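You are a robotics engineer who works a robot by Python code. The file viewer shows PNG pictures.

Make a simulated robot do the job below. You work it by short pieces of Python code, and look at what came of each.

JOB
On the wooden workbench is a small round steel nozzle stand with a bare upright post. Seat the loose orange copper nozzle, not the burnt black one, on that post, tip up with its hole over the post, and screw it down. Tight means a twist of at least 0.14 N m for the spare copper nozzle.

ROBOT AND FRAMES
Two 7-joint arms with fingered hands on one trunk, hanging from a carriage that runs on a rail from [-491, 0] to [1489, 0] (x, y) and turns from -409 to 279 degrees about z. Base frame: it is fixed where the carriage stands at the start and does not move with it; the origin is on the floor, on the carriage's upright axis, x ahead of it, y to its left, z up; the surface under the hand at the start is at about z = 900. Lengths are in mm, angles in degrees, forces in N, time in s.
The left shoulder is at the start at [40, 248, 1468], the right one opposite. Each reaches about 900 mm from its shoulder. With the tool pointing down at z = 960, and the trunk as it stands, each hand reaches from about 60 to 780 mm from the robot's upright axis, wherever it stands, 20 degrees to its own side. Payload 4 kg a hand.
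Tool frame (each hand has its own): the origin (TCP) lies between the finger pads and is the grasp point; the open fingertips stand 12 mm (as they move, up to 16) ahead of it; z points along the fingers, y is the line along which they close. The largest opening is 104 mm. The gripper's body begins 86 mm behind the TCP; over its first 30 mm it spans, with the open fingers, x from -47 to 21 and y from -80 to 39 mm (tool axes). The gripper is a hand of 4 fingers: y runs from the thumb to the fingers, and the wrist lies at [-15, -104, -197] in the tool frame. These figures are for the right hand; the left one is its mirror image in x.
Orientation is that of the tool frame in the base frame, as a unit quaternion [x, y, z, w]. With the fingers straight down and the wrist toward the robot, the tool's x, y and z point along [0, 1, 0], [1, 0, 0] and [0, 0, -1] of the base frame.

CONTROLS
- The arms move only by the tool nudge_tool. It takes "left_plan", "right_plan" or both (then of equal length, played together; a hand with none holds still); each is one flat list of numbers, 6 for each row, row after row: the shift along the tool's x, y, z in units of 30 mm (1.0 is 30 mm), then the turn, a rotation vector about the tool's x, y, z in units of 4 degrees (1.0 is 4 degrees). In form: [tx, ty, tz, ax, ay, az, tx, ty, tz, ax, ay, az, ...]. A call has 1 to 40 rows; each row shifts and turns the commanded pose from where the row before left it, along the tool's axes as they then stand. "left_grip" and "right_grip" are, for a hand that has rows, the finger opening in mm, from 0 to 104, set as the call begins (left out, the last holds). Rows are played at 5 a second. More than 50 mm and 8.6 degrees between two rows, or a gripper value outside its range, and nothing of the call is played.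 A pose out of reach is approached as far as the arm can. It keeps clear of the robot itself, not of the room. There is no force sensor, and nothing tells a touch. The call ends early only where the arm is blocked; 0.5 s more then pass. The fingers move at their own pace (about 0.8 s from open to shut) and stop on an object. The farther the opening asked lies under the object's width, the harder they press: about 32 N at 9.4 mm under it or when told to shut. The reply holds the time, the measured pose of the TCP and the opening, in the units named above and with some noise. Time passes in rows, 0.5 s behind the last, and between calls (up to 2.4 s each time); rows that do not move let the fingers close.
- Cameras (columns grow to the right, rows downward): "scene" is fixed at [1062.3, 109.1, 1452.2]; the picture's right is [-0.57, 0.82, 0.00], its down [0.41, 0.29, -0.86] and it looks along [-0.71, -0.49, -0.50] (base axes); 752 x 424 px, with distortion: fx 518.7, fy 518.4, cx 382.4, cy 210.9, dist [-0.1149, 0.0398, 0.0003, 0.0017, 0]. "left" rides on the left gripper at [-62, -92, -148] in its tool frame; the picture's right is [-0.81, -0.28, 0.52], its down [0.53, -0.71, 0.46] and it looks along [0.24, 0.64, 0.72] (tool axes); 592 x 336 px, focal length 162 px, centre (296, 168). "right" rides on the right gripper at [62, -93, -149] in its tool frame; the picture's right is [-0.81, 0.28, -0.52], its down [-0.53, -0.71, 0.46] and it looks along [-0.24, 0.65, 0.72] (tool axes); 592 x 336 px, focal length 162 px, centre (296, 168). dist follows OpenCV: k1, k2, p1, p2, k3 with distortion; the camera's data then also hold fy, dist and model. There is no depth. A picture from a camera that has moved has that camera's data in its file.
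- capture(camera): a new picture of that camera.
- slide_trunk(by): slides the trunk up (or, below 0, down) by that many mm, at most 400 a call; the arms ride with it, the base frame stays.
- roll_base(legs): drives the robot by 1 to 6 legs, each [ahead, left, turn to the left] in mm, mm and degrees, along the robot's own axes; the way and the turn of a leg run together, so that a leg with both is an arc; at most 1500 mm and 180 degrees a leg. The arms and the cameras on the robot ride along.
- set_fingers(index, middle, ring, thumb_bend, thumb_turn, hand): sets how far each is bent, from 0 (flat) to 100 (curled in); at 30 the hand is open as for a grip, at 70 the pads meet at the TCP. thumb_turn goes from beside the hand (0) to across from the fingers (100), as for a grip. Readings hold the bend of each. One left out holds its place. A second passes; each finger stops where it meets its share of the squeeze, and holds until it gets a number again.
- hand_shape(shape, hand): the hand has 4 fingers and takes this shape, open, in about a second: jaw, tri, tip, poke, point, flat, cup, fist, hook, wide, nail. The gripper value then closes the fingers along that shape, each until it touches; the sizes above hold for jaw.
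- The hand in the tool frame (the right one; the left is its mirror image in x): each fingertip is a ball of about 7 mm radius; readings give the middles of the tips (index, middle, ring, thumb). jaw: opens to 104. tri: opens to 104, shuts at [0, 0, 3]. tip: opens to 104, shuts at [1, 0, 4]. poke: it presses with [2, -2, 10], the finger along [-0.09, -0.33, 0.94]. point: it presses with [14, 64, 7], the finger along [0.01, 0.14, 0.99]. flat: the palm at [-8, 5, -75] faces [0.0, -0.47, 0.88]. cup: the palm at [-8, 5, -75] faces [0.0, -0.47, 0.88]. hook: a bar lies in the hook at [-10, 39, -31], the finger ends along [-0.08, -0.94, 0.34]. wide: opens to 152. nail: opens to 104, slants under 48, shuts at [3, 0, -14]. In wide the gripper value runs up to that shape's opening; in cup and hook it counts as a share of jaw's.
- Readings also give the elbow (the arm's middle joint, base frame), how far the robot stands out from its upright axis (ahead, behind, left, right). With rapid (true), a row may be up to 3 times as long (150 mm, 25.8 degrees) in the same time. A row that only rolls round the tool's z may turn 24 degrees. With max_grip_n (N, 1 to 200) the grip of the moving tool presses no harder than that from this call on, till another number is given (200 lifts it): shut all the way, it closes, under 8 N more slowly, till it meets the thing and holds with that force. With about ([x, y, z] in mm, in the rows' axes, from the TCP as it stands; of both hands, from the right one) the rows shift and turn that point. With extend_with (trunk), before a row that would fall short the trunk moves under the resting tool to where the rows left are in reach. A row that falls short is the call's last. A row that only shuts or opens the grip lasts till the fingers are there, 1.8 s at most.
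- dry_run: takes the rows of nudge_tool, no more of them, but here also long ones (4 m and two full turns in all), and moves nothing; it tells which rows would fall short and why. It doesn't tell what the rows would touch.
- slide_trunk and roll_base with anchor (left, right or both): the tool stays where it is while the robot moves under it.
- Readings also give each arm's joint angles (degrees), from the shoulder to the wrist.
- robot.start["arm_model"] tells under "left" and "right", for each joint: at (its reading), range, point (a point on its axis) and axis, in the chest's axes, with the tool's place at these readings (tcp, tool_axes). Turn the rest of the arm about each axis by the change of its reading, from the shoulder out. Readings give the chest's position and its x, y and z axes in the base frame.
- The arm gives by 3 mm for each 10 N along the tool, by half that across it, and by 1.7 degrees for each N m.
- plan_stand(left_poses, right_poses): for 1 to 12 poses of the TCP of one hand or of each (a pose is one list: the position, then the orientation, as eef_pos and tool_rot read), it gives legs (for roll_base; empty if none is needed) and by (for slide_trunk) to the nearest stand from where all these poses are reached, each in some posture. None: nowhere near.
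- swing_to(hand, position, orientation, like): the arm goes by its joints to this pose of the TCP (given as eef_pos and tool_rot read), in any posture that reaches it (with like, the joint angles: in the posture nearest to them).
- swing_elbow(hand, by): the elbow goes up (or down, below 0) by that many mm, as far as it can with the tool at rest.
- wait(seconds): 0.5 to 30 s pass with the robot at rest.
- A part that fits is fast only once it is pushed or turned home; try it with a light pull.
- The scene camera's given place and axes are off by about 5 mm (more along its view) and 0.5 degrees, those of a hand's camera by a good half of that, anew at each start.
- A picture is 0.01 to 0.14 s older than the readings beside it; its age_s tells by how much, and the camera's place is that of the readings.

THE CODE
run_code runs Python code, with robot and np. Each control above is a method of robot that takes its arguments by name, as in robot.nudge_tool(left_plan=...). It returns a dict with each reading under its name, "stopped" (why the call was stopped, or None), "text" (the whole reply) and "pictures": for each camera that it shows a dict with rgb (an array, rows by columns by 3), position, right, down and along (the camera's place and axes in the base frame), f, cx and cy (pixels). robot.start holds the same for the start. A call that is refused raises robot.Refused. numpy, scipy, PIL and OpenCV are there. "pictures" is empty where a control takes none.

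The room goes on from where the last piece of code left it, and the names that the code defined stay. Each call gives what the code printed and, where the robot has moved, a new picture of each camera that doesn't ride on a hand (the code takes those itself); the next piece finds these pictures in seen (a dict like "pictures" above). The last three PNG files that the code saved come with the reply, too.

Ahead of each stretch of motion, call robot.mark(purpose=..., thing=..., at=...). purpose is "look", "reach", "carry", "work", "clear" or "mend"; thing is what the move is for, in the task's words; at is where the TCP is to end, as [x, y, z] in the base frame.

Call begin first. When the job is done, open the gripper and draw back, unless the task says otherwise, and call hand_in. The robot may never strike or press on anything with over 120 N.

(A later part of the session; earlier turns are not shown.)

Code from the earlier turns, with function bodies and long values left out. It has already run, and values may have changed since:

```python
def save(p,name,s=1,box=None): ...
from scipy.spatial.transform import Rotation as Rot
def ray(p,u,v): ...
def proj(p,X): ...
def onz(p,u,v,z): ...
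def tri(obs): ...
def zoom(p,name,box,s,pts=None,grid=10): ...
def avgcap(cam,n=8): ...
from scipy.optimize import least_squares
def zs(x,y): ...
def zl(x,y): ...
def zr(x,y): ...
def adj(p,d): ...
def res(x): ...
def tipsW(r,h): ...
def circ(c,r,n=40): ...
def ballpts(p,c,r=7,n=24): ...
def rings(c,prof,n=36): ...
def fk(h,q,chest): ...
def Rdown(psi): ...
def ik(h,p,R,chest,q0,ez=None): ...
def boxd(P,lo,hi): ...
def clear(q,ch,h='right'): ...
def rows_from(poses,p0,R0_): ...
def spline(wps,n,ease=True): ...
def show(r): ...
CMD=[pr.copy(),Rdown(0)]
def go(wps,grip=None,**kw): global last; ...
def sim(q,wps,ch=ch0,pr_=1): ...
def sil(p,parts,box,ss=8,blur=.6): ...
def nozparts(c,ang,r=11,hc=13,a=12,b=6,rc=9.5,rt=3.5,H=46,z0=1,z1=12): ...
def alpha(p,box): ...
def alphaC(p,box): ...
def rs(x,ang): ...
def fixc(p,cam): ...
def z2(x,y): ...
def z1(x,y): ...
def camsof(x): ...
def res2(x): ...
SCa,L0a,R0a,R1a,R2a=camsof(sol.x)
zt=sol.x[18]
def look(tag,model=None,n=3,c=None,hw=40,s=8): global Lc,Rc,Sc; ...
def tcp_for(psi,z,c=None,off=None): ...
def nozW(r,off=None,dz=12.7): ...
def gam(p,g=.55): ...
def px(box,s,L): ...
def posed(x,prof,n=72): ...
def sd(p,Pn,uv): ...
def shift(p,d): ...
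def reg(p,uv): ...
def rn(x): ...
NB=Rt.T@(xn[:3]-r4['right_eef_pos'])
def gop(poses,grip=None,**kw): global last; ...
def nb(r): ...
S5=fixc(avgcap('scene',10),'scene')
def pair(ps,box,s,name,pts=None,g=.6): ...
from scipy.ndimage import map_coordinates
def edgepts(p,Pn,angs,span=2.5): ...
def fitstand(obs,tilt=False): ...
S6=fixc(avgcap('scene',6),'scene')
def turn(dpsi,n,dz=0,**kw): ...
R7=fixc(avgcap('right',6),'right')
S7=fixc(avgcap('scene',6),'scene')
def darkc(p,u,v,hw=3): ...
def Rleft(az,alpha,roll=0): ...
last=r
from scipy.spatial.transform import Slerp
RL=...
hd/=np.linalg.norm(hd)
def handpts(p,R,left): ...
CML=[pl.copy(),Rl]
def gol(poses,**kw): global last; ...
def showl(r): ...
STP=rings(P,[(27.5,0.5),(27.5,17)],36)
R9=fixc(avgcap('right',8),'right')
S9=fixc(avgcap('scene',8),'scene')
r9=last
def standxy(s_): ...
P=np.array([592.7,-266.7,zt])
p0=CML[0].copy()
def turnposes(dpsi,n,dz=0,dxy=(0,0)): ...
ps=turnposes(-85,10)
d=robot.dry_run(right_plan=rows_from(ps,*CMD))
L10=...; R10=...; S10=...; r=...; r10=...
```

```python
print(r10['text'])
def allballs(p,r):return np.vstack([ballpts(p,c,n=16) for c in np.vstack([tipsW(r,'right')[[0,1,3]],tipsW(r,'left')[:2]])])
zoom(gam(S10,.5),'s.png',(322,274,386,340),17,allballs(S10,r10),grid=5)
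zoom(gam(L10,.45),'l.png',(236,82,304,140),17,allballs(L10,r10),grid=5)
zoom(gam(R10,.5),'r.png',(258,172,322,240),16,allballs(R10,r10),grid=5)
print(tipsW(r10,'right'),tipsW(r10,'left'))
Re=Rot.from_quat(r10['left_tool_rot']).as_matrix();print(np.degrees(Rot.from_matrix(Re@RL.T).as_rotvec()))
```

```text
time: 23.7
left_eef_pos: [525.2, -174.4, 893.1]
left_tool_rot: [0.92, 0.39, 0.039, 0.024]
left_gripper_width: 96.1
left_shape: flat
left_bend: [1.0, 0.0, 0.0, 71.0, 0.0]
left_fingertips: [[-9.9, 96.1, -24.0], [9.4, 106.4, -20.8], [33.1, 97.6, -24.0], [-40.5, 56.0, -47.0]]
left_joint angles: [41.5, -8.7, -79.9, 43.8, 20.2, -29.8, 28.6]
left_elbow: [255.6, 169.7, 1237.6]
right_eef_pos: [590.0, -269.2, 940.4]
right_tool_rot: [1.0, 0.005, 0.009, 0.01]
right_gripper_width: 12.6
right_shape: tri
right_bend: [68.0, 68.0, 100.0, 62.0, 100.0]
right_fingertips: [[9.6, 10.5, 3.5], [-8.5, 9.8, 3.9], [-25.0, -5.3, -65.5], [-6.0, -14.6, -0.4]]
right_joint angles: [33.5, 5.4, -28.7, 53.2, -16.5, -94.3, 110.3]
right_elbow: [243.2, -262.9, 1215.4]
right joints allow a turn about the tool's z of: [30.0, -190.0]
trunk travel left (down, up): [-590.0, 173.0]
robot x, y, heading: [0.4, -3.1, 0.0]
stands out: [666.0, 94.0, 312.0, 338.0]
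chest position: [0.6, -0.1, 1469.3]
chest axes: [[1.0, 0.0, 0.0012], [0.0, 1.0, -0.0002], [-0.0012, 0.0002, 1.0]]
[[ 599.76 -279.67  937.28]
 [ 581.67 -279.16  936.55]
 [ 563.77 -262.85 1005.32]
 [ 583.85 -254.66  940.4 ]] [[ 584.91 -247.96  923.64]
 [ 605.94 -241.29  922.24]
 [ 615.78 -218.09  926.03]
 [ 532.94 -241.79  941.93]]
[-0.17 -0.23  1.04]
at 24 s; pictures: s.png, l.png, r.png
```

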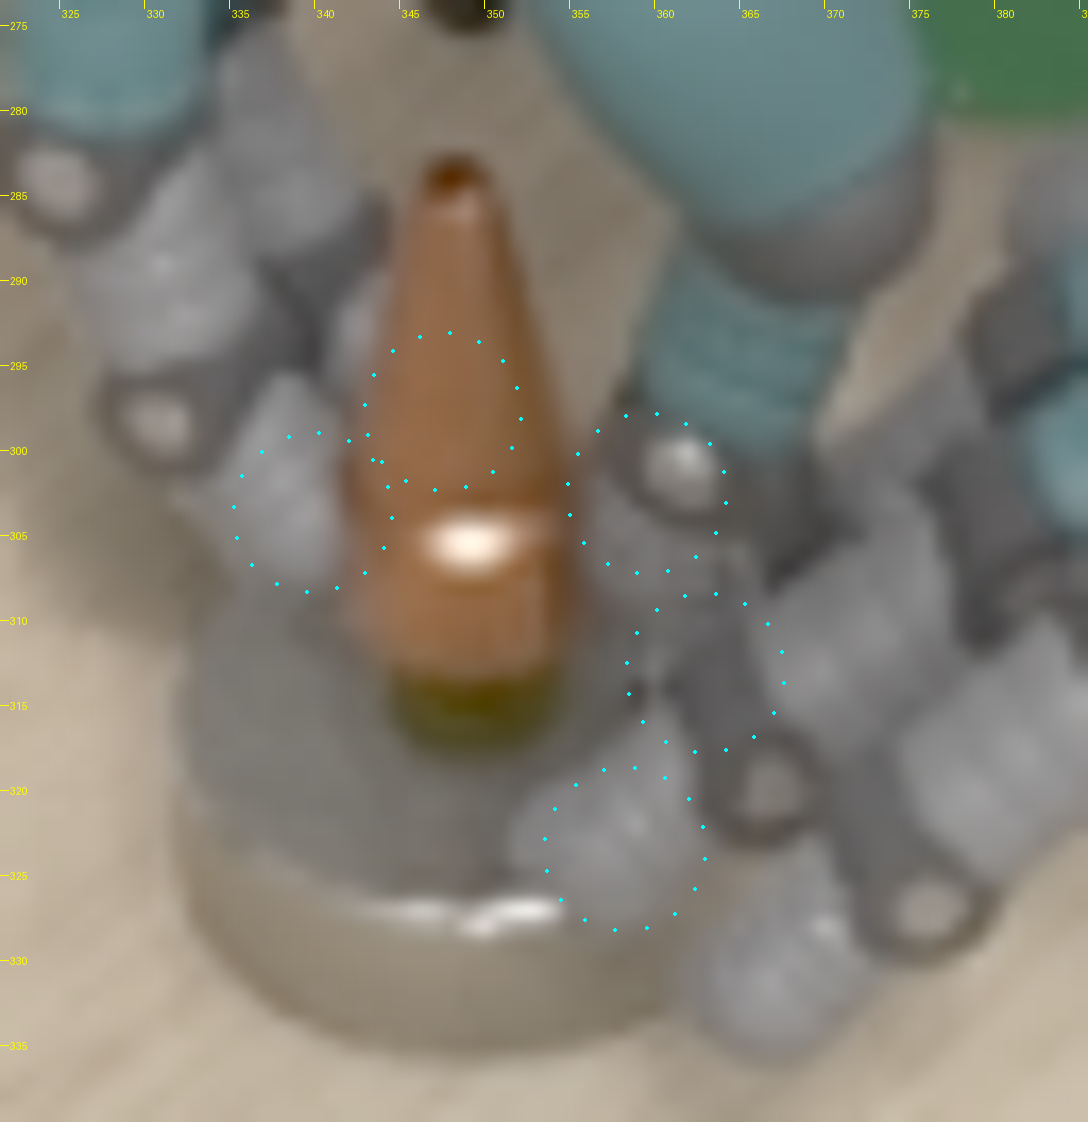

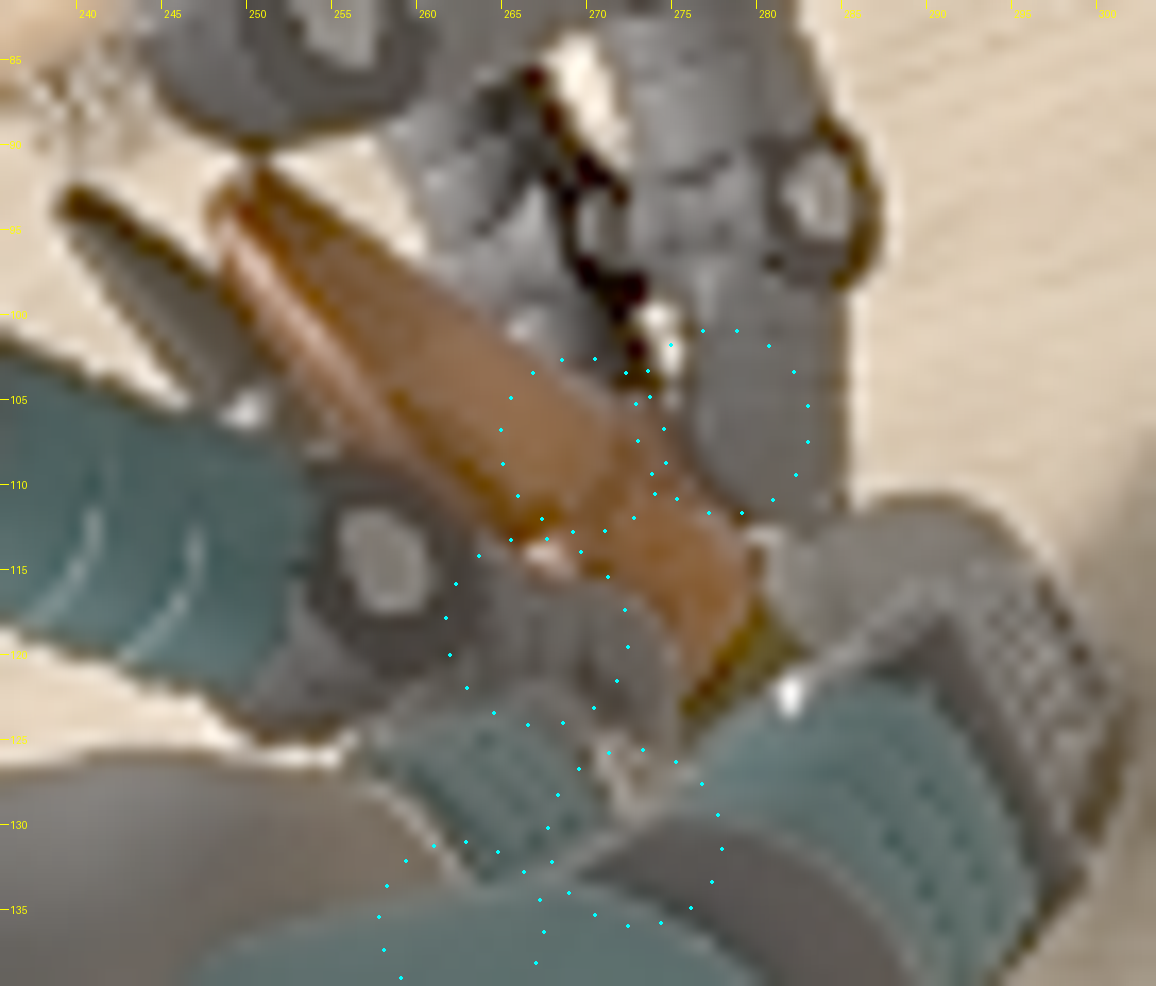

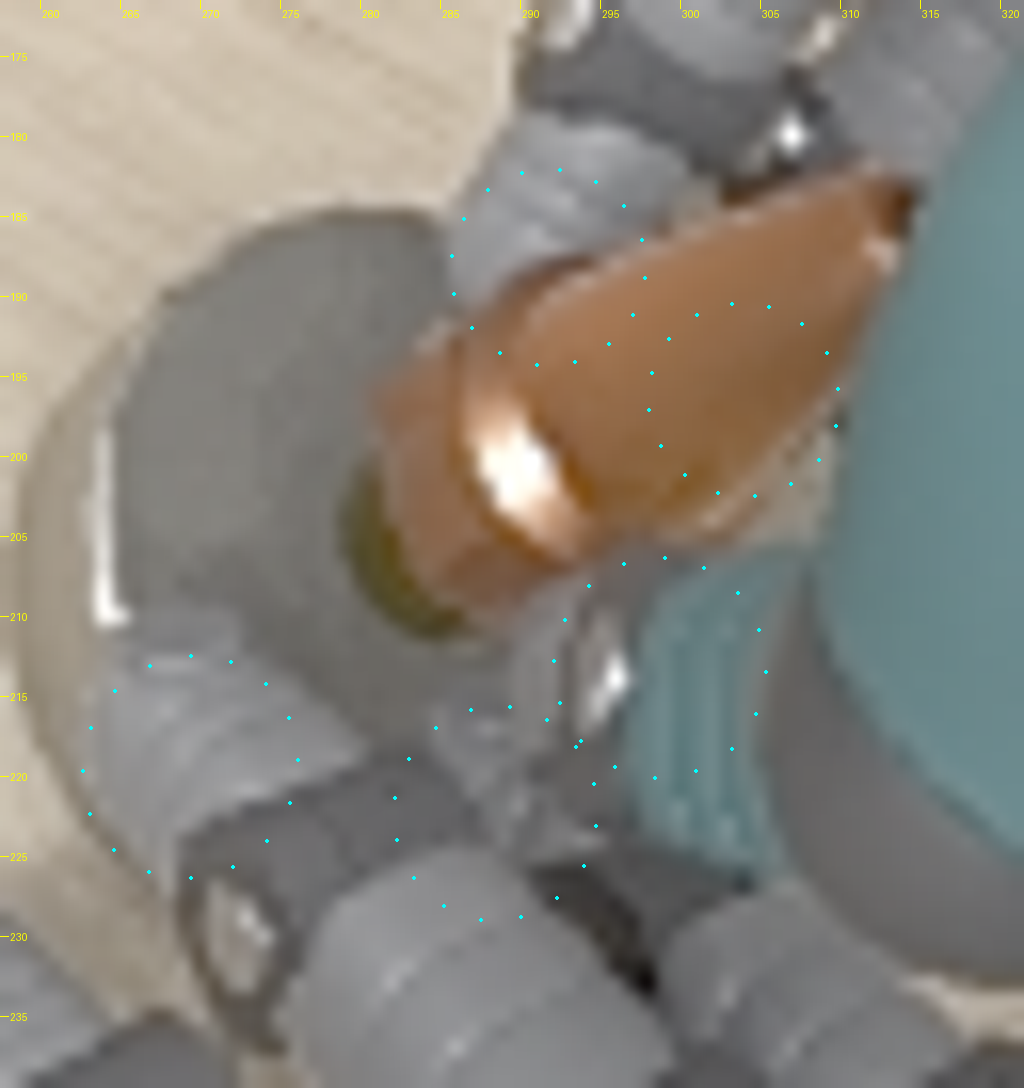

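```python
ps=turnposes(24,4,dz=7.5)
robot.mark(purpose='work',thing='copper nozzle',at=[float(x) for x in ps[-1][0]])
r=gop(ps);show(r);showl(r);print('cmd bottom',CMD[0]+CMD[1]@NB,'actual',nb(r))
look('a',None,n=6,hw=35,s=9);R11,S11,L11,r11=Rc,Sc,Lc,r
print(standxy(Sc),darkc(Sc,348,283,2.5))
pair([S10,S11],(326,272,382,342),13,'s.png',None)
```

```text
stopped None
time 25.0
right_eef_pos [588.3, -271.2, 943.4]
right_tool_rot [0.978, 0.208, 0.012, 0.009]
right_gripper_width 13.2
right_bend [66.0, 70.0, 100.0, 62.0, 100.0]
right_fingertips [[6.6, 13.3, 3.0], [-9.3, 7.2, 2.3], [-25.0, -5.3, -65.5], [2.9, -17.2, 1.9]]
right_joint angles [26.5, 14.3, -34.2, 68.7, -12.6, -85.8, 94.4]
right_elbow [204.1, -311.1, 1195.5]
chest position [0.0, -0.4, 1469.2]
left_eef_pos [523.0, -173.2, 891.8]
psi -65.99936068886892 z [  27.22  -12.61 -999.55]
stopped None
time 25.0
left_eef_pos [523.0, -173.2, 891.8]
left_bend [0.0, 0.0, 0.0, 71.0, 0.0]
left_fingertips [[-14.9, 97.8, -26.3], [11.7, 106.3, -19.7], [33.1, 97.6, -24.0], [-40.5, 56.0, -47.0]]
right_eef_pos [588.3, -271.2, 943.4]
right_fingertips [[6.6, 13.3, 3.0], [-9.3, 7.2, 2.3], [-25.0, -5.3, -65.5], [2.9, -17.2, 1.9]]
cmd [ 518.77 -176.38  891.3 ] tips [[ 581.06 -251.21  923.76]
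 [ 606.04 -237.91  919.02]] radius [19.37 31.73]
cmd bottom [ 591.99 -266.67  932.24] actual [ 589.88 -268.99  930.65]
[ 592.54 -267.9 ] (np.float64(348.125484005351), np.float64(282.81150937058715))
at 25 s; pictures: scene, a.png, s.png
```

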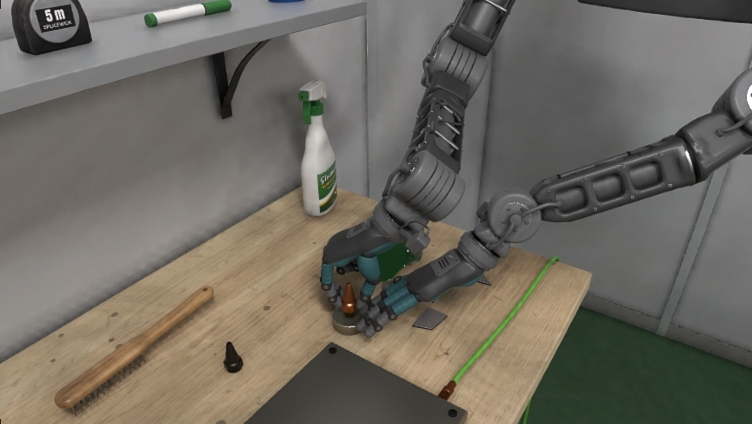

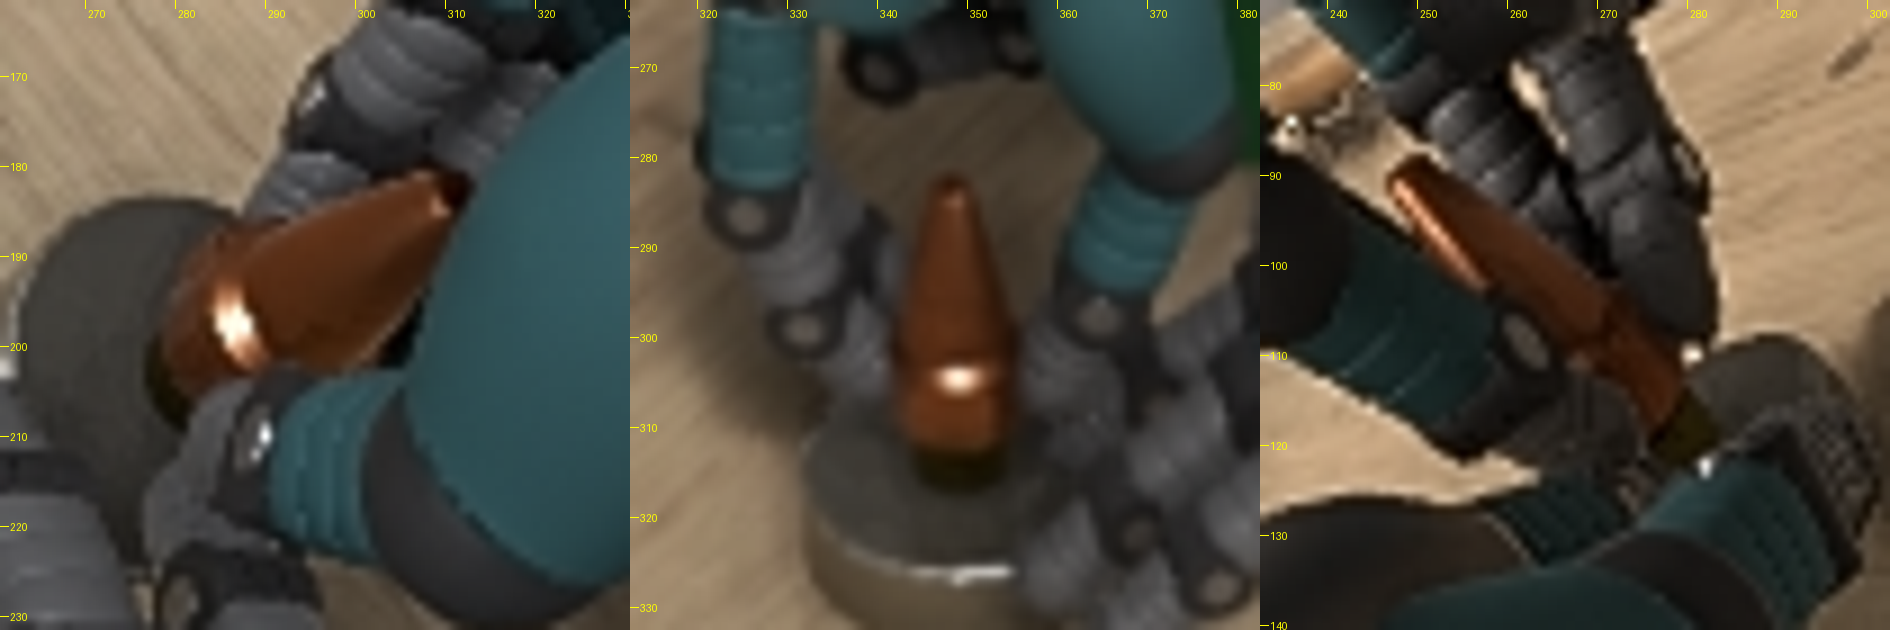

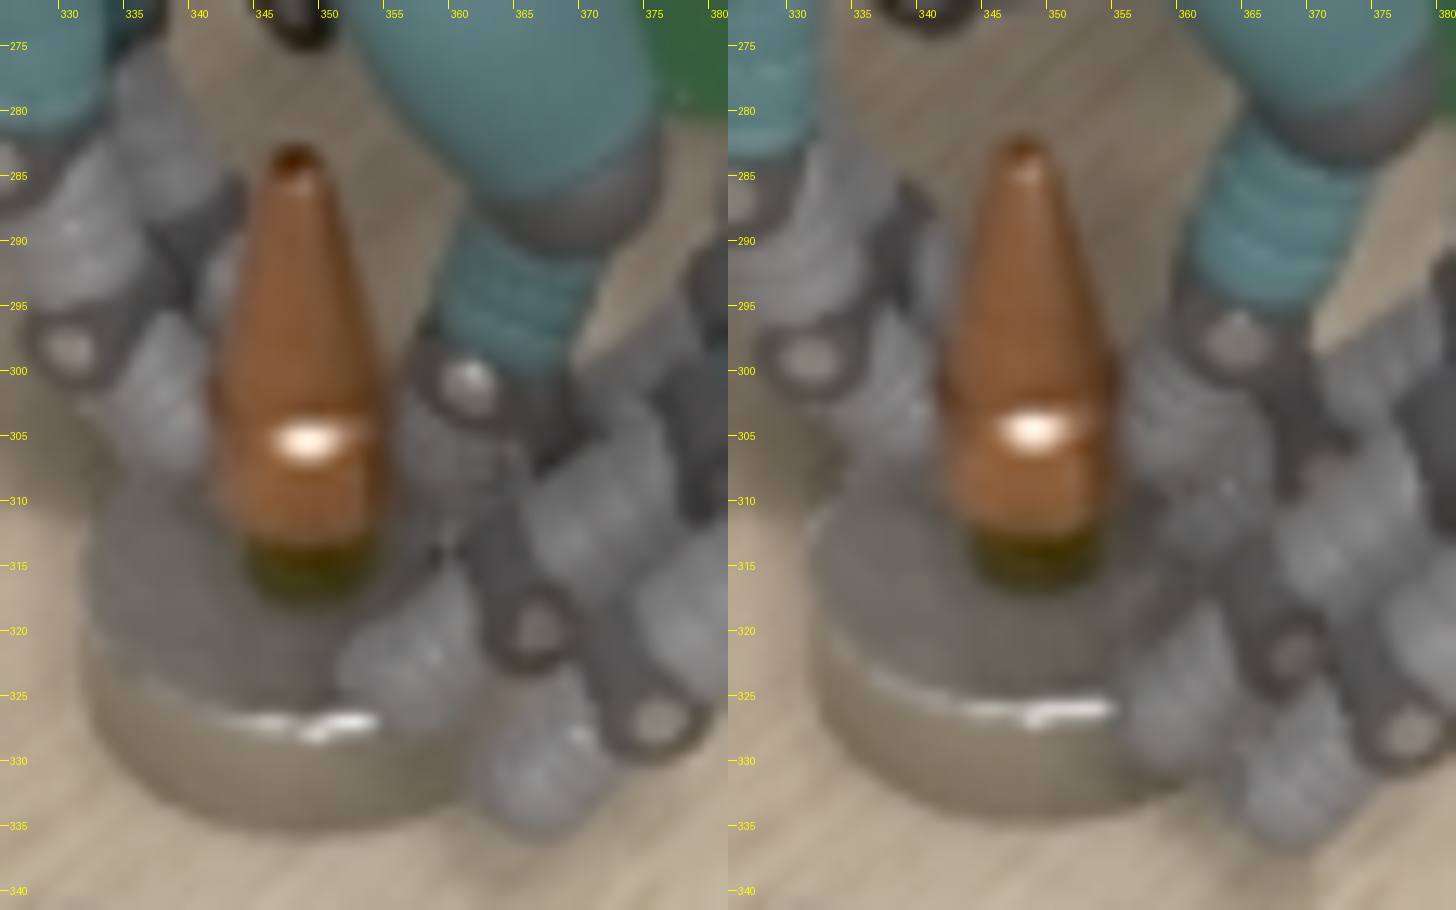

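```python
p0=CML[0].copy()
ps=[(p0+[1.5,1.5,5]-hd*2,RL),(p0+[1,1,8]-hd*9,RL),(p0+[0,0,12]-hd*17,RL)]
robot.mark(purpose='mend',thing='nozzle stand',at=[float(x) for x in ps[-1][0]])
r=gol(ps);showl(r)
look('a',None,n=8,hw=35,s=9);R12,S12,L12,r12=Rc,Sc,Lc,r
def gap(p,u0=349,v0=305,vb=335):
    g=p['rgbf'];b=g[...,2]
    win=b[int(v0)-4:int(v0)+5,int(u0)-5:int(u0)+6];w=np.clip(win-.5*(win.max()+np.median(win)),0,None)
    V,U=np.mgrid[int(v0)-4:int(v0)+5,int(u0)-5:int(u0)+6];hu,hv=(w*U).sum()/w.sum(),(w*V).sum()/w.sum()
    vs=np.arange(vb-4,vb+4,.02);es=[]
    for du in np.arange(-4,4.1,1):
        a=map_coordinates(g.sum(-1),[vs,vs*0+hu+du],order=3);mid=(a[:40].mean()+a[-40:].mean())/2
        es.append(vs[np.argmin(np.abs(a[60:-60]-mid))+60]+du**2/2/27)
    return np.round([hu,hv,np.mean(es),np.mean(es)-hv],2)
for nm,s_ in dict(s5=S5,s6=S6,s7=S7,s9=S9,s10=S10,s11=S11,s12=S12).items():print(nm,gap(s_),standxy(s_))
```

```text
stopped None
time 26.1
left_eef_pos [506.0, -164.7, 902.9]
left_bend [0.0, 0.0, 0.0, 71.0, 0.0]
left_fingertips [[-12.2, 95.5, -25.4], [10.2, 106.1, -18.8], [33.1, 97.6, -24.0], [-40.5, 56.0, -47.0]]
right_eef_pos [589.5, -268.5, 942.3]
right_fingertips [[6.2, 13.9, 3.7], [-8.5, 3.5, 0.0], [-25.0, -5.3, -65.5], [5.8, -15.4, 3.6]]
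cmd [ 506.8  -164.32  903.3 ] tips [[ 562.39 -240.56  934.2 ]
 [ 586.22 -232.3   929.56]] radius [40.03 35.01]
s5 [349.65 304.52 336.    31.48] [ 592.85 -266.3 ]
s6 [349.6  304.85 336.04  31.19] [ 592.9  -266.27]
s7 [349.53 305.63 336.41  30.78] [ 593.94 -266.11]
s9 [349.4  305.52 336.43  30.91] [ 594.13 -266.08]
s10 [349.18 305.42 336.3   30.88] [ 594.11 -266.8 ]
s11 [349.01 304.48 335.31  30.84] [ 592.54 -267.9 ]
s12 [348.81 306.5  337.42  30.93] [ 596.32 -265.58]
at 26 s; pictures: scene, a.png
```

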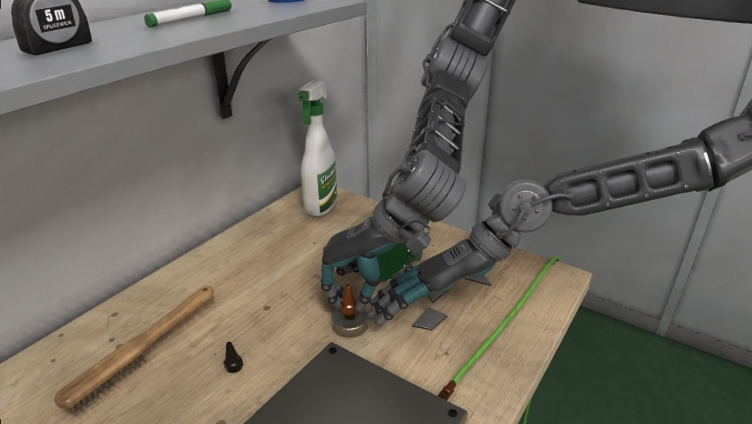

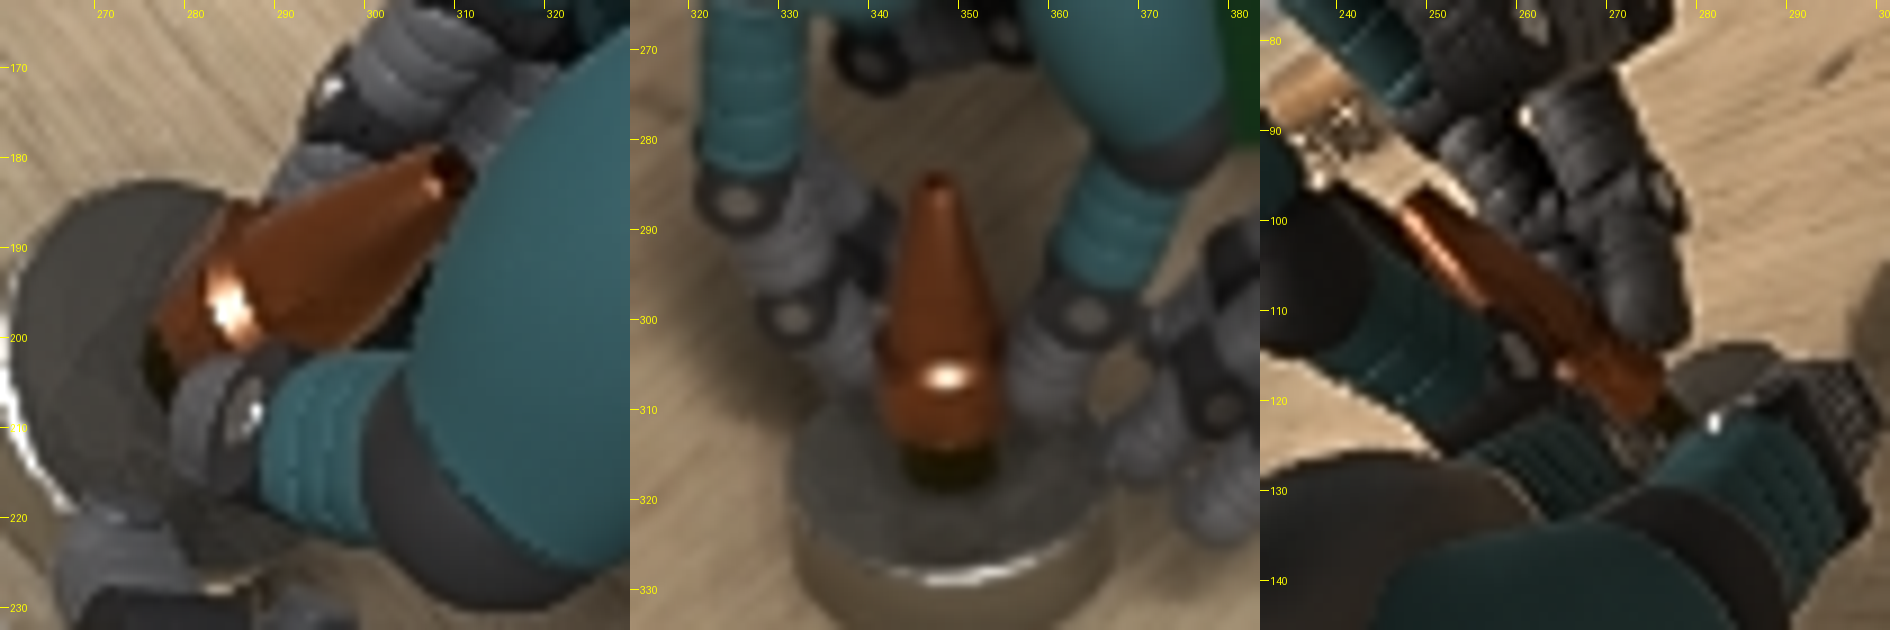

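```python
DS=np.array([593.1,-266.9])-standxy(SCa)
def axis(s_):return standxy(s_)+DS
A=axis(S12);P=np.r_[A,zt];print(A)
NB=np.array([0,-1.2,0.]);ZG=953.5
def rpose(psi,z=None,a=None):
    a=A if a is None else a;R_=Rdown(psi);return np.r_[a,ZG if z is None else z]-R_@NB,R_
p0,R0_=CMD[0].copy(),CMD[1].copy()
p1,R1_=rpose(-50)
sl=Slerp([0,1],Rot.from_matrix([R0_,R1_]))
pr_=[(p0+(p1-p0)*t,sl(u).as_matrix()) for t,u in ((.3,.12),(.75,.5),(1,1))]
pr_+=[(p1,Rdown(a)) for a in (-32,-10,13,35,55,70,77)]+[rpose(80)]
LOADED=np.array([[-10.5,95,-22.8],[9.4,106.4,-20.8]])
def lpose(dz,a=None,rad=22.):
    a=A if a is None else a
    w=LOADED@RL.T;e=(w[1]-w[0])[:2];h_=np.linalg.norm(e)/2;b_=np.array([e[1],-e[0]])/2/h_
    return np.r_[a-b_*np.sqrt(rad**2-h_**2),925+dz]-w.mean(0),RL
pl0=CML[0].copy();pl1=lpose(6)[0]
pl_=[(pl0+(pl1-pl0)*t,RL) for t in (0,0,0,0,.08,.25,.45,.65,.82,.95,1)]
print(pl1,len(pr_),len(pl_))
rr,ll=rows_from(pr_,*CMD),rows_from(pl_,*CML)
d=robot.dry_run(right_plan=rr,left_plan=ll);print(d['text'])
def both(pr_,pl_,**kw):
    global last
    last=robot.nudge_tool(right_plan=rows_from(pr_,*CMD),left_plan=rows_from(pl_,*CML),**kw)
    CMD[0],CMD[1]=pr_[-1];CML[0],CML[1]=pl_[-1];return last
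if 'every row' in d['text']:
    robot.mark(purpose='reach',thing='copper nozzle',at=[float(x) for x in pr_[-1][0]])
    r=both(pr_,pl_,right_grip=32);show(r);showl(r);print('cmd',CMD[0])
    look('a',None,n=8,hw=35,s=9,c=np.r_[A,940]);R13,S13,L13,r13=Rc,Sc,Lc,r
    print(axis(Sc),gap(Sc,349,306,337))
```

```text
[ 594.82 -266.22]
[ 521.46 -176.7   902.3 ] 11 11
every row is in reach
left fingertips at the last pose, as now bent (base frame): [[578.0, -253.0, 933.0], [602.0, -244.0, 929.0], [611.0, -222.0, 935.0], [528.0, -245.0, 951.0]]
right fingertips at the last pose, as now bent (base frame): [[591.0, -251.0, 949.0], [604.0, -264.0, 953.0], [619.0, -275.0, 1018.0], [586.0, -280.0, 950.0]]
stopped None
time 29.2
right_eef_pos [595.4, -265.6, 952.4]
right_tool_rot [0.087, 0.996, 0.001, -0.002]
right_gripper_width 32.0
right_bend [58.0, 58.0, 95.0, 58.0, 100.0]
right_fingertips [[8.7, 23.7, 4.3], [-7.6, 23.2, 3.8], [-24.0, -6.8, -54.2], [0.0, -24.4, 3.2]]
right_joint angles [45.9, 29.8, -51.9, 44.2, 94.5, -65.2, -87.6]
right_elbow [265.1, -385.6, 1274.5]
chest position [-0.1, -0.8, 1466.8]
left_eef_pos [520.4, -176.2, 902.5]
psi 80.0156416760223 z [  -3.81    2.34 -999.99]
stopped None
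time 29.2
left_eef_pos [520.4, -176.2, 902.5]
left_bend [0.0, 0.0, 0.0, 71.0, 0.0]
left_fingertips [[-12.2, 95.5, -25.4], [10.9, 104.2, -16.9], [33.1, 97.6, -24.0], [-40.5, 56.0, -47.0]]
right_eef_pos [595.4, -265.6, 952.4]
right_fingertips [[8.7, 23.7, 4.3], [-7.6, 23.2, 3.8], [-24.0, -6.8, -54.2], [0.0, -24.4, 3.2]]
cmd [ 521.46 -176.7   902.3 ] tips [[ 576.95 -251.88  933.94]
 [ 600.08 -241.78  927.26]] radius [22.91 25.01]
cmd [ 595.02 -265.04  953.5 ]
[ 597.28 -264.56] [348.99 308.21 338.78  30.57]
at 29 s; pictures: scene, a.png
```

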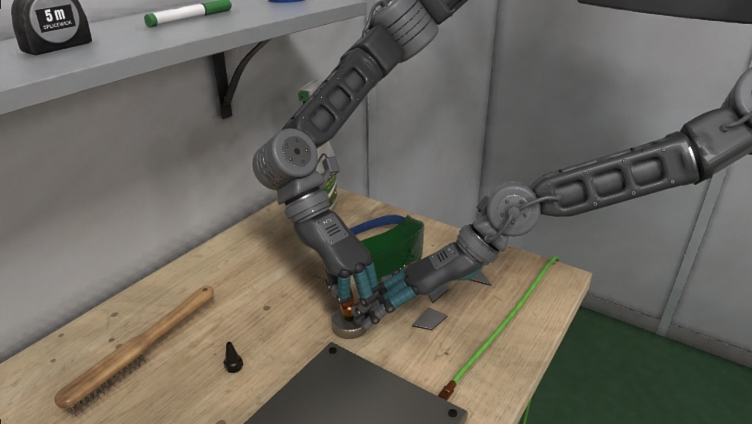

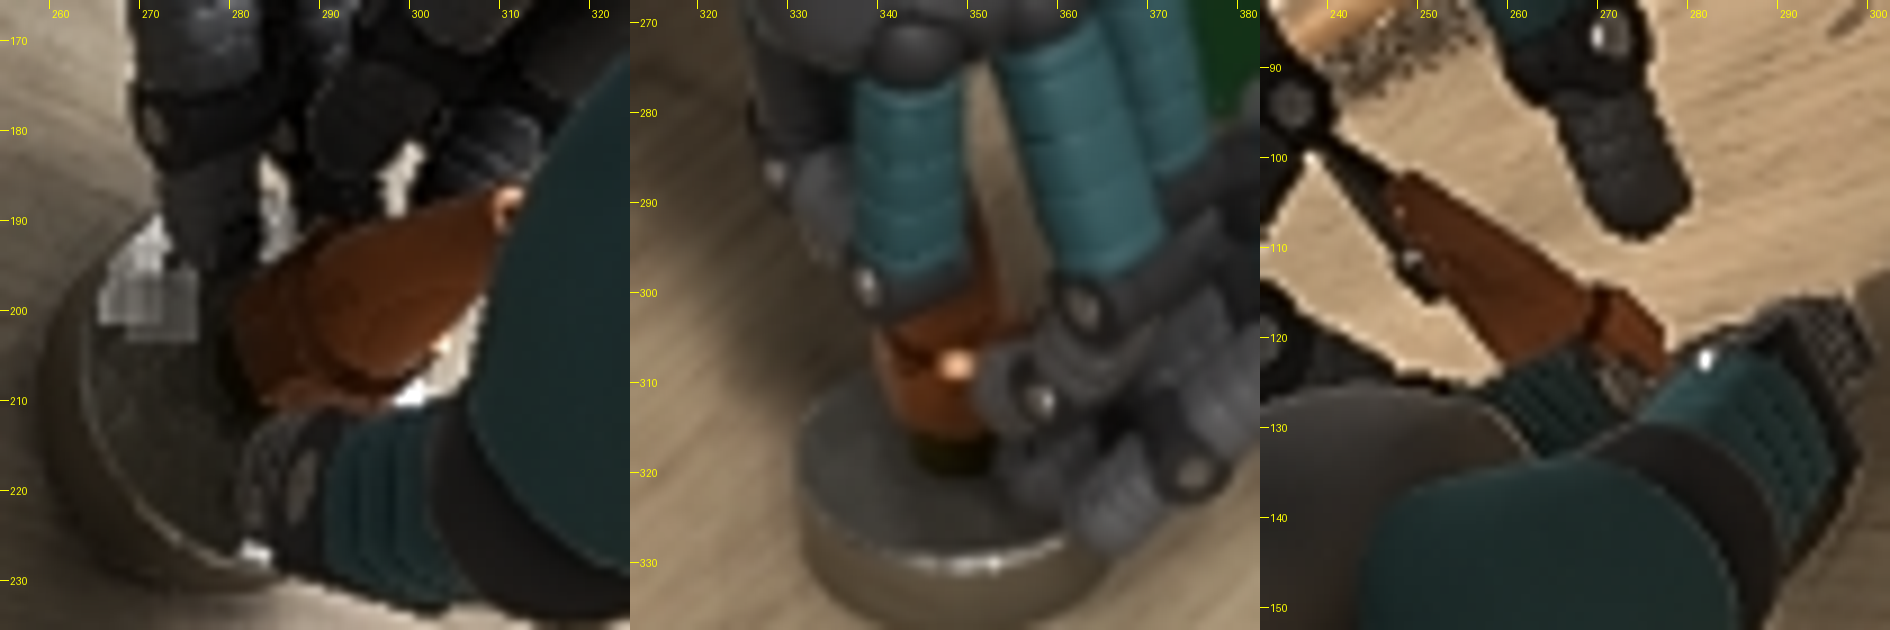

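```python
P=np.r_[axis(S13),zt]
STF=rings(P,[(27.5,1),(27.5,16.5)],72)
o=[(S13,edgepts(S13,STF,list(range(50,200,6)))),(R13,edgepts(R13,STF,list(range(95,200,6))))]
print(P,fitstand(o))
M=np.vstack([rings(P,[(27.5,.5),(27.5,17.5),(12,31.4),(12,43),(3.6,77.6)],30)])
zoom(gam(S13,.5),'s.png',(322,274,386,344),15,proj(S13,M),grid=5)
zoom(gam(L13,.45),'l.png',(230,86,304,140),15,proj(L13,M),grid=5)
zoom(gam(R13,.5),'r.png',(254,172,322,240),15,proj(R13,M),grid=5)
```

```text
[ 597.28 -264.56  898.92] (array([ 0.68, -0.64, -1.31, -0.  , -0.  ]), array([0.1 , 0.1 , 0.13, 0.01, 0.01]), np.float64(1.9859380909647366))
at 29 s; pictures: s.png, l.png, r.png
```

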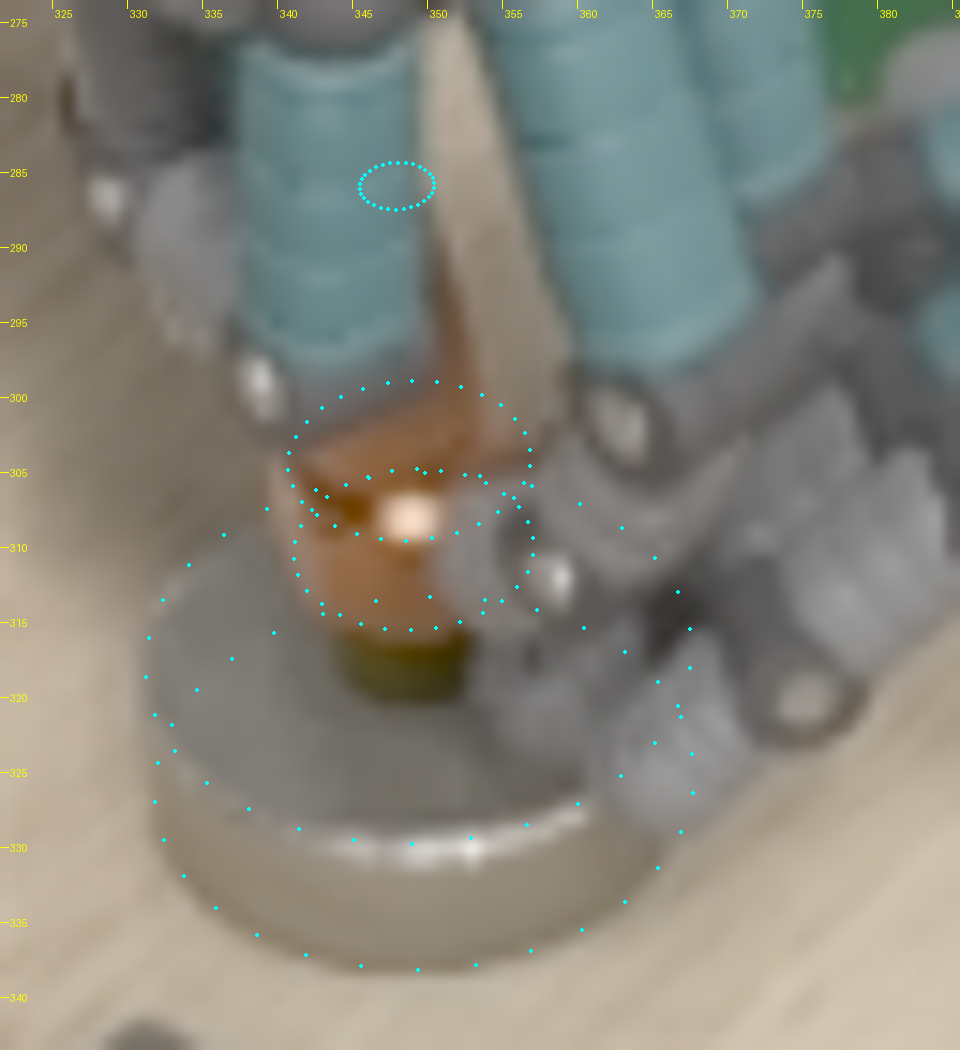

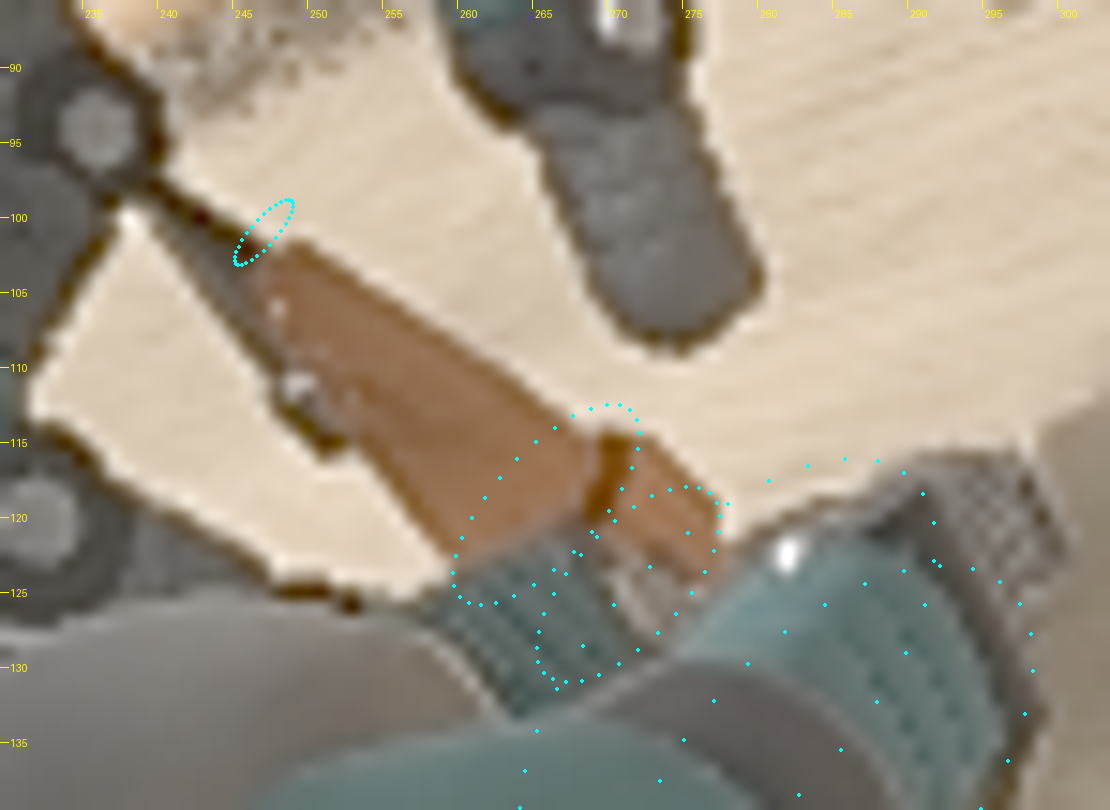

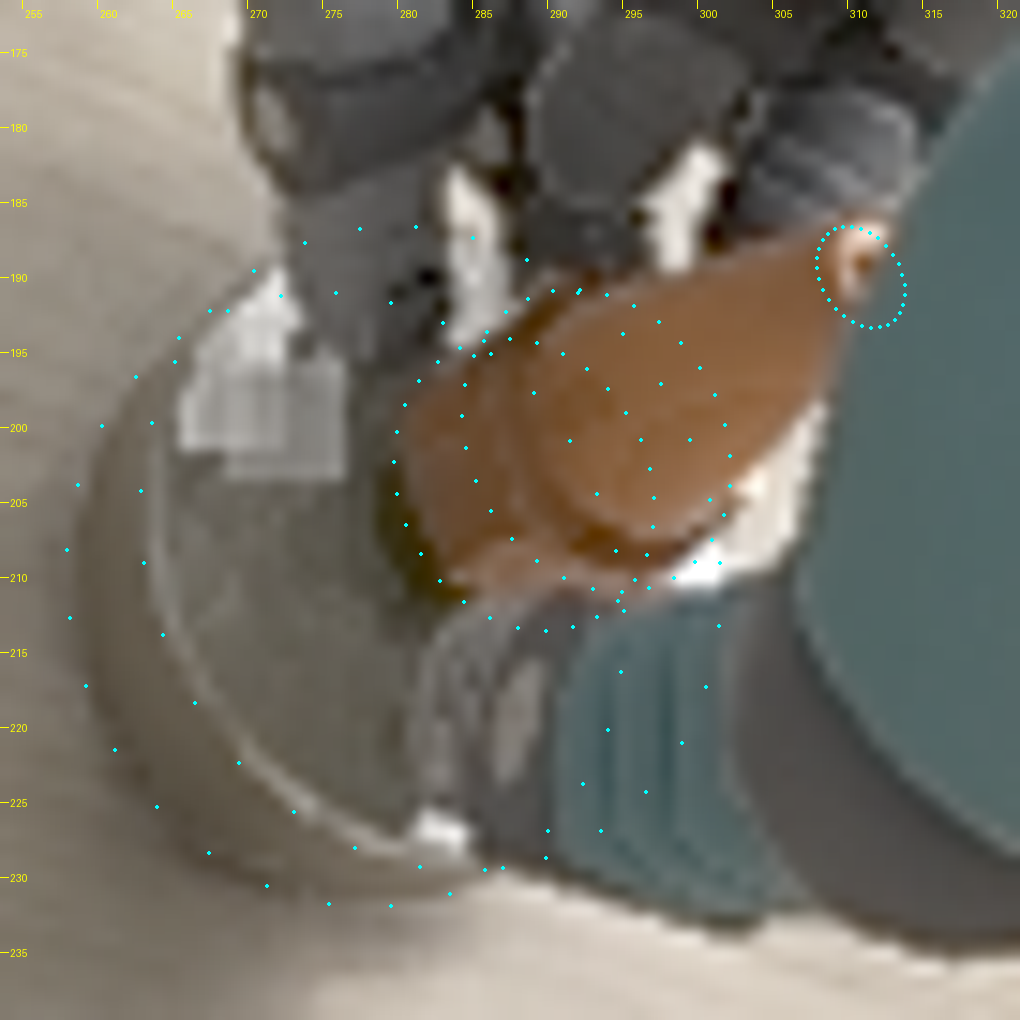

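```python
A=np.array([597.4,-264.7]);P=np.r_[A,zt]
RL0=RL.copy();RL=Rleft(135,24,6)
LOADED=np.array([[-12.2,95.5,-25.9],[9.6,106.4,-22.]])
print((LOADED-LOADED.mean(0))@RL.T)
pl_=[lpose(dz,rad=rd) for dz,rd in ((4,22.6),(0,22.8),(-4,23.2),(-7.5,23.6))]
p0=CMD[0].copy();p1=rpose(80)[0]
pr_=[(p0+(p1-p0)*t,Rdown(80)) for t in (.4,.8,1,1)]
robot.mark(purpose='work',thing='nozzle stand',at=[float(x) for x in pl_[-1][0]])
r=both(pr_,pl_);show(r);showl(r);print('cmd',CMD[0])
look('a',None,n=8,hw=35,s=9,c=np.r_[A,940]);R14,S14,L14,r14=Rc,Sc,Lc,r
print(axis(Sc),gap(Sc,349,308,339))
print(np.degrees(Rot.from_matrix(Rot.from_quat(r['left_tool_rot']).as_matrix()@RL.T).as_rotvec()))
```

```text
[[-11.72  -3.84   0.42]
 [ 11.72   3.84  -0.42]]
stopped None
time 30.6
right_eef_pos [596.8, -264.6, 953.0]
right_tool_rot [0.088, 0.996, 0.001, -0.002]
right_gripper_width 30.9
right_bend [58.0, 58.0, 95.0, 58.0, 100.0]
right_fingertips [[9.5, 22.1, 3.3], [-7.6, 23.2, 3.8], [-24.0, -6.8, -54.2], [0.0, -24.4, 3.2]]
right_joint angles [46.2, 29.3, -52.0, 43.5, 94.3, -65.2, -87.7]
right_elbow [268.2, -384.5, 1279.4]
chest position [0.1, -0.6, 1466.9]
left_eef_pos [524.3, -171.8, 888.8]
psi 79.90147152433754 z [  -3.81    2.34 -999.99]
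stopped None
time 30.6
left_eef_pos [524.3, -171.8, 888.8]
left_bend [0.0, 0.0, 0.0, 71.0, 0.0]
left_fingertips [[-12.3, 97.9, -27.2], [11.3, 108.8, -22.9], [33.1, 97.6, -24.0], [-40.5, 56.0, -47.0]]
right_eef_pos [596.8, -264.6, 953.0]
right_fingertips [[9.5, 22.1, 3.3], [-7.6, 23.2, 3.8], [-24.0, -6.8, -54.2], [0.0, -24.4, 3.2]]
cmd [ 524.31 -172.35  886.87] tips [[ 580.93 -249.79  923.23]
 [ 605.65 -240.72  922.28]] radius [22.21 25.36]
cmd [ 597.61 -263.52  953.5 ]
[ 597.35 -264.71] [349.03 308.21 338.76  30.55]
[-1.   -0.58  0.3 ]
at 31 s; pictures: scene, a.png
```

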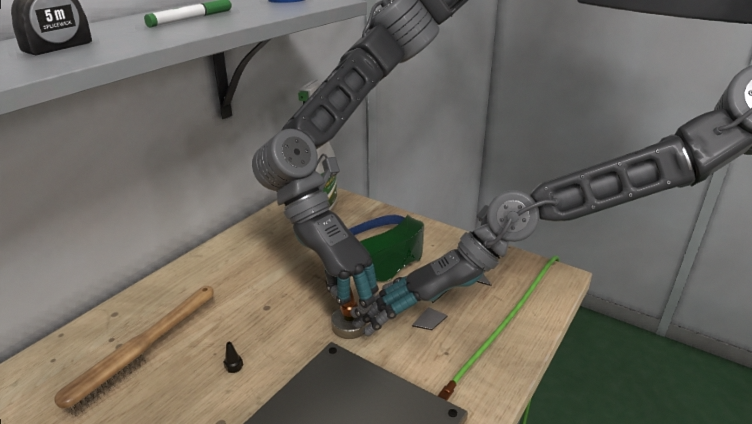

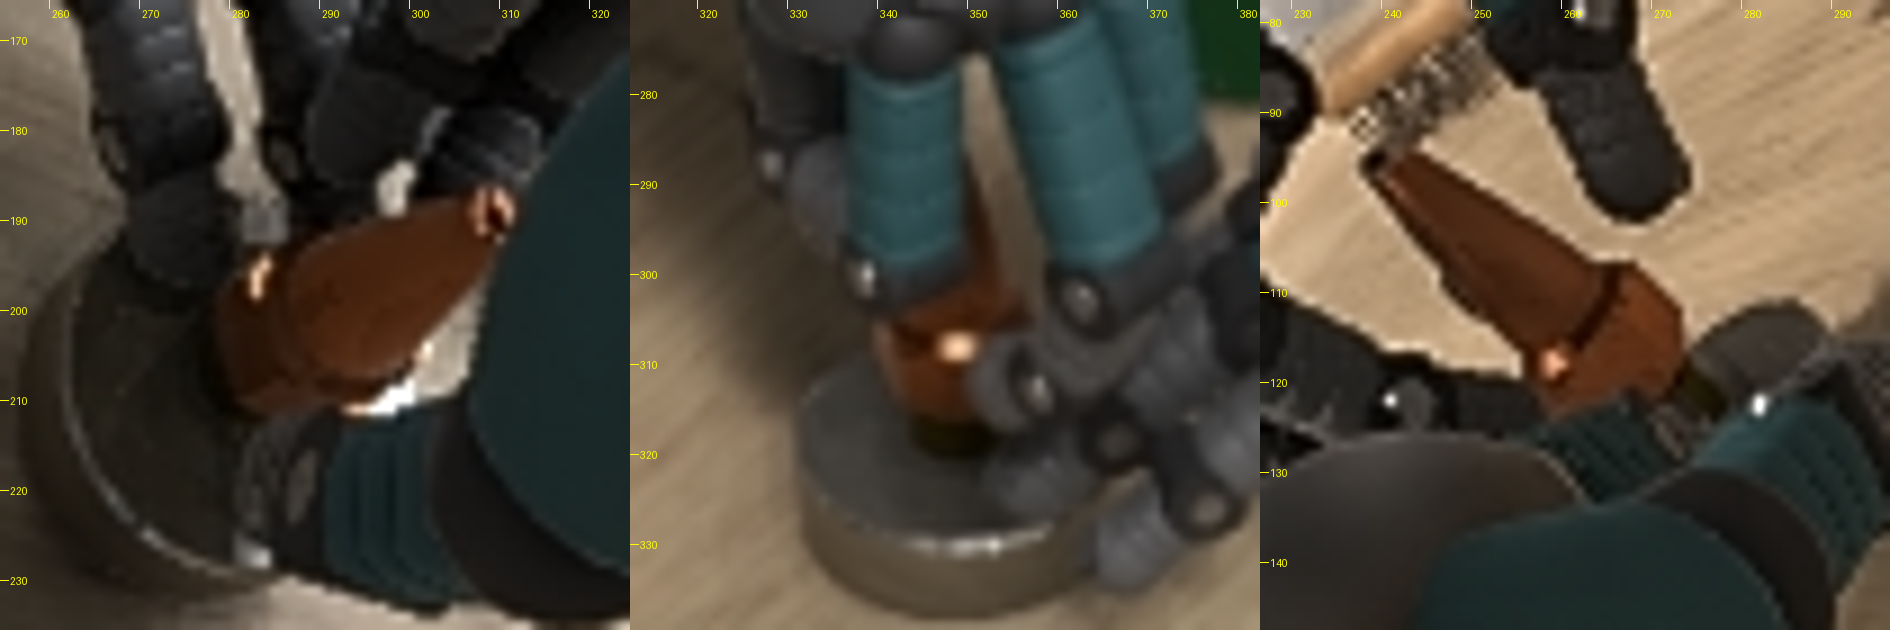

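```python
p0=CML[0].copy()
pl_=[(p0+np.array([-.5,-1.4,-4.5])*t,RL) for t in (.5,1,1)]
pr_=[rpose(80)]*3
robot.mark(purpose='work',thing='copper nozzle',at=[float(x) for x in pr_[-1][0]])
r=both(pr_,pl_,right_grip=0);show(r);showl(r);print('cmd',CMD[0])
look('a',None,n=8,hw=35,s=9,c=np.r_[A,940]);R15,S15,L15,r15=Rc,Sc,Lc,r
print(axis(Sc),gap(Sc,349,308,339))
print(np.degrees(Rot.from_matrix(Rot.from_quat(r['left_tool_rot']).as_matrix()@RL.T).as_rotvec()))
```

```text
stopped None
time 31.9
right_eef_pos [597.9, -263.9, 954.3]
right_tool_rot [0.088, 0.996, 0.0, -0.001]
right_gripper_width 14.0
right_bend [66.0, 66.0, 96.0, 63.0, 100.0]
right_fingertips [[8.9, 11.3, 3.7], [-8.1, 11.4, 4.3], [-25.3, -6.6, -58.0], [1.0, -15.8, 2.2]]
right_joint angles [46.2, 29.3, -52.0, 43.7, 94.3, -65.2, -87.5]
right_elbow [268.2, -384.5, 1279.4]
chest position [0.3, 0.1, 1467.2]
left_eef_pos [528.3, -177.7, 887.9]
psi 79.90167711336808 z [   -1.99     0.18 -1000.  ]
stopped None
time 31.9
left_eef_pos [528.3, -177.7, 887.9]
left_bend [0.0, 0.0, 0.0, 71.0, 0.0]
left_fingertips [[-10.9, 96.7, -24.6], [9.7, 107.2, -21.9], [33.1, 97.6, -24.0], [-40.5, 56.0, -47.0]]
right_eef_pos [597.9, -263.9, 954.3]
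right_fingertips [[8.9, 11.3, 3.7], [-8.1, 11.4, 4.3], [-25.3, -6.6, -58.0], [1.0, -15.8, 2.2]]
cmd [ 523.81 -173.75  882.37] tips [[ 584.52 -253.57  921.94]
 [ 606.66 -246.41  922.6 ]] radius [17.03 20.5 ]
cmd [ 597.61 -263.52  953.5 ]
[ 597.59 -265.01] [353.72 309.69 338.22  28.53]
[-1.75 -1.76  0.13]
at 32 s; pictures: scene, a.png
```

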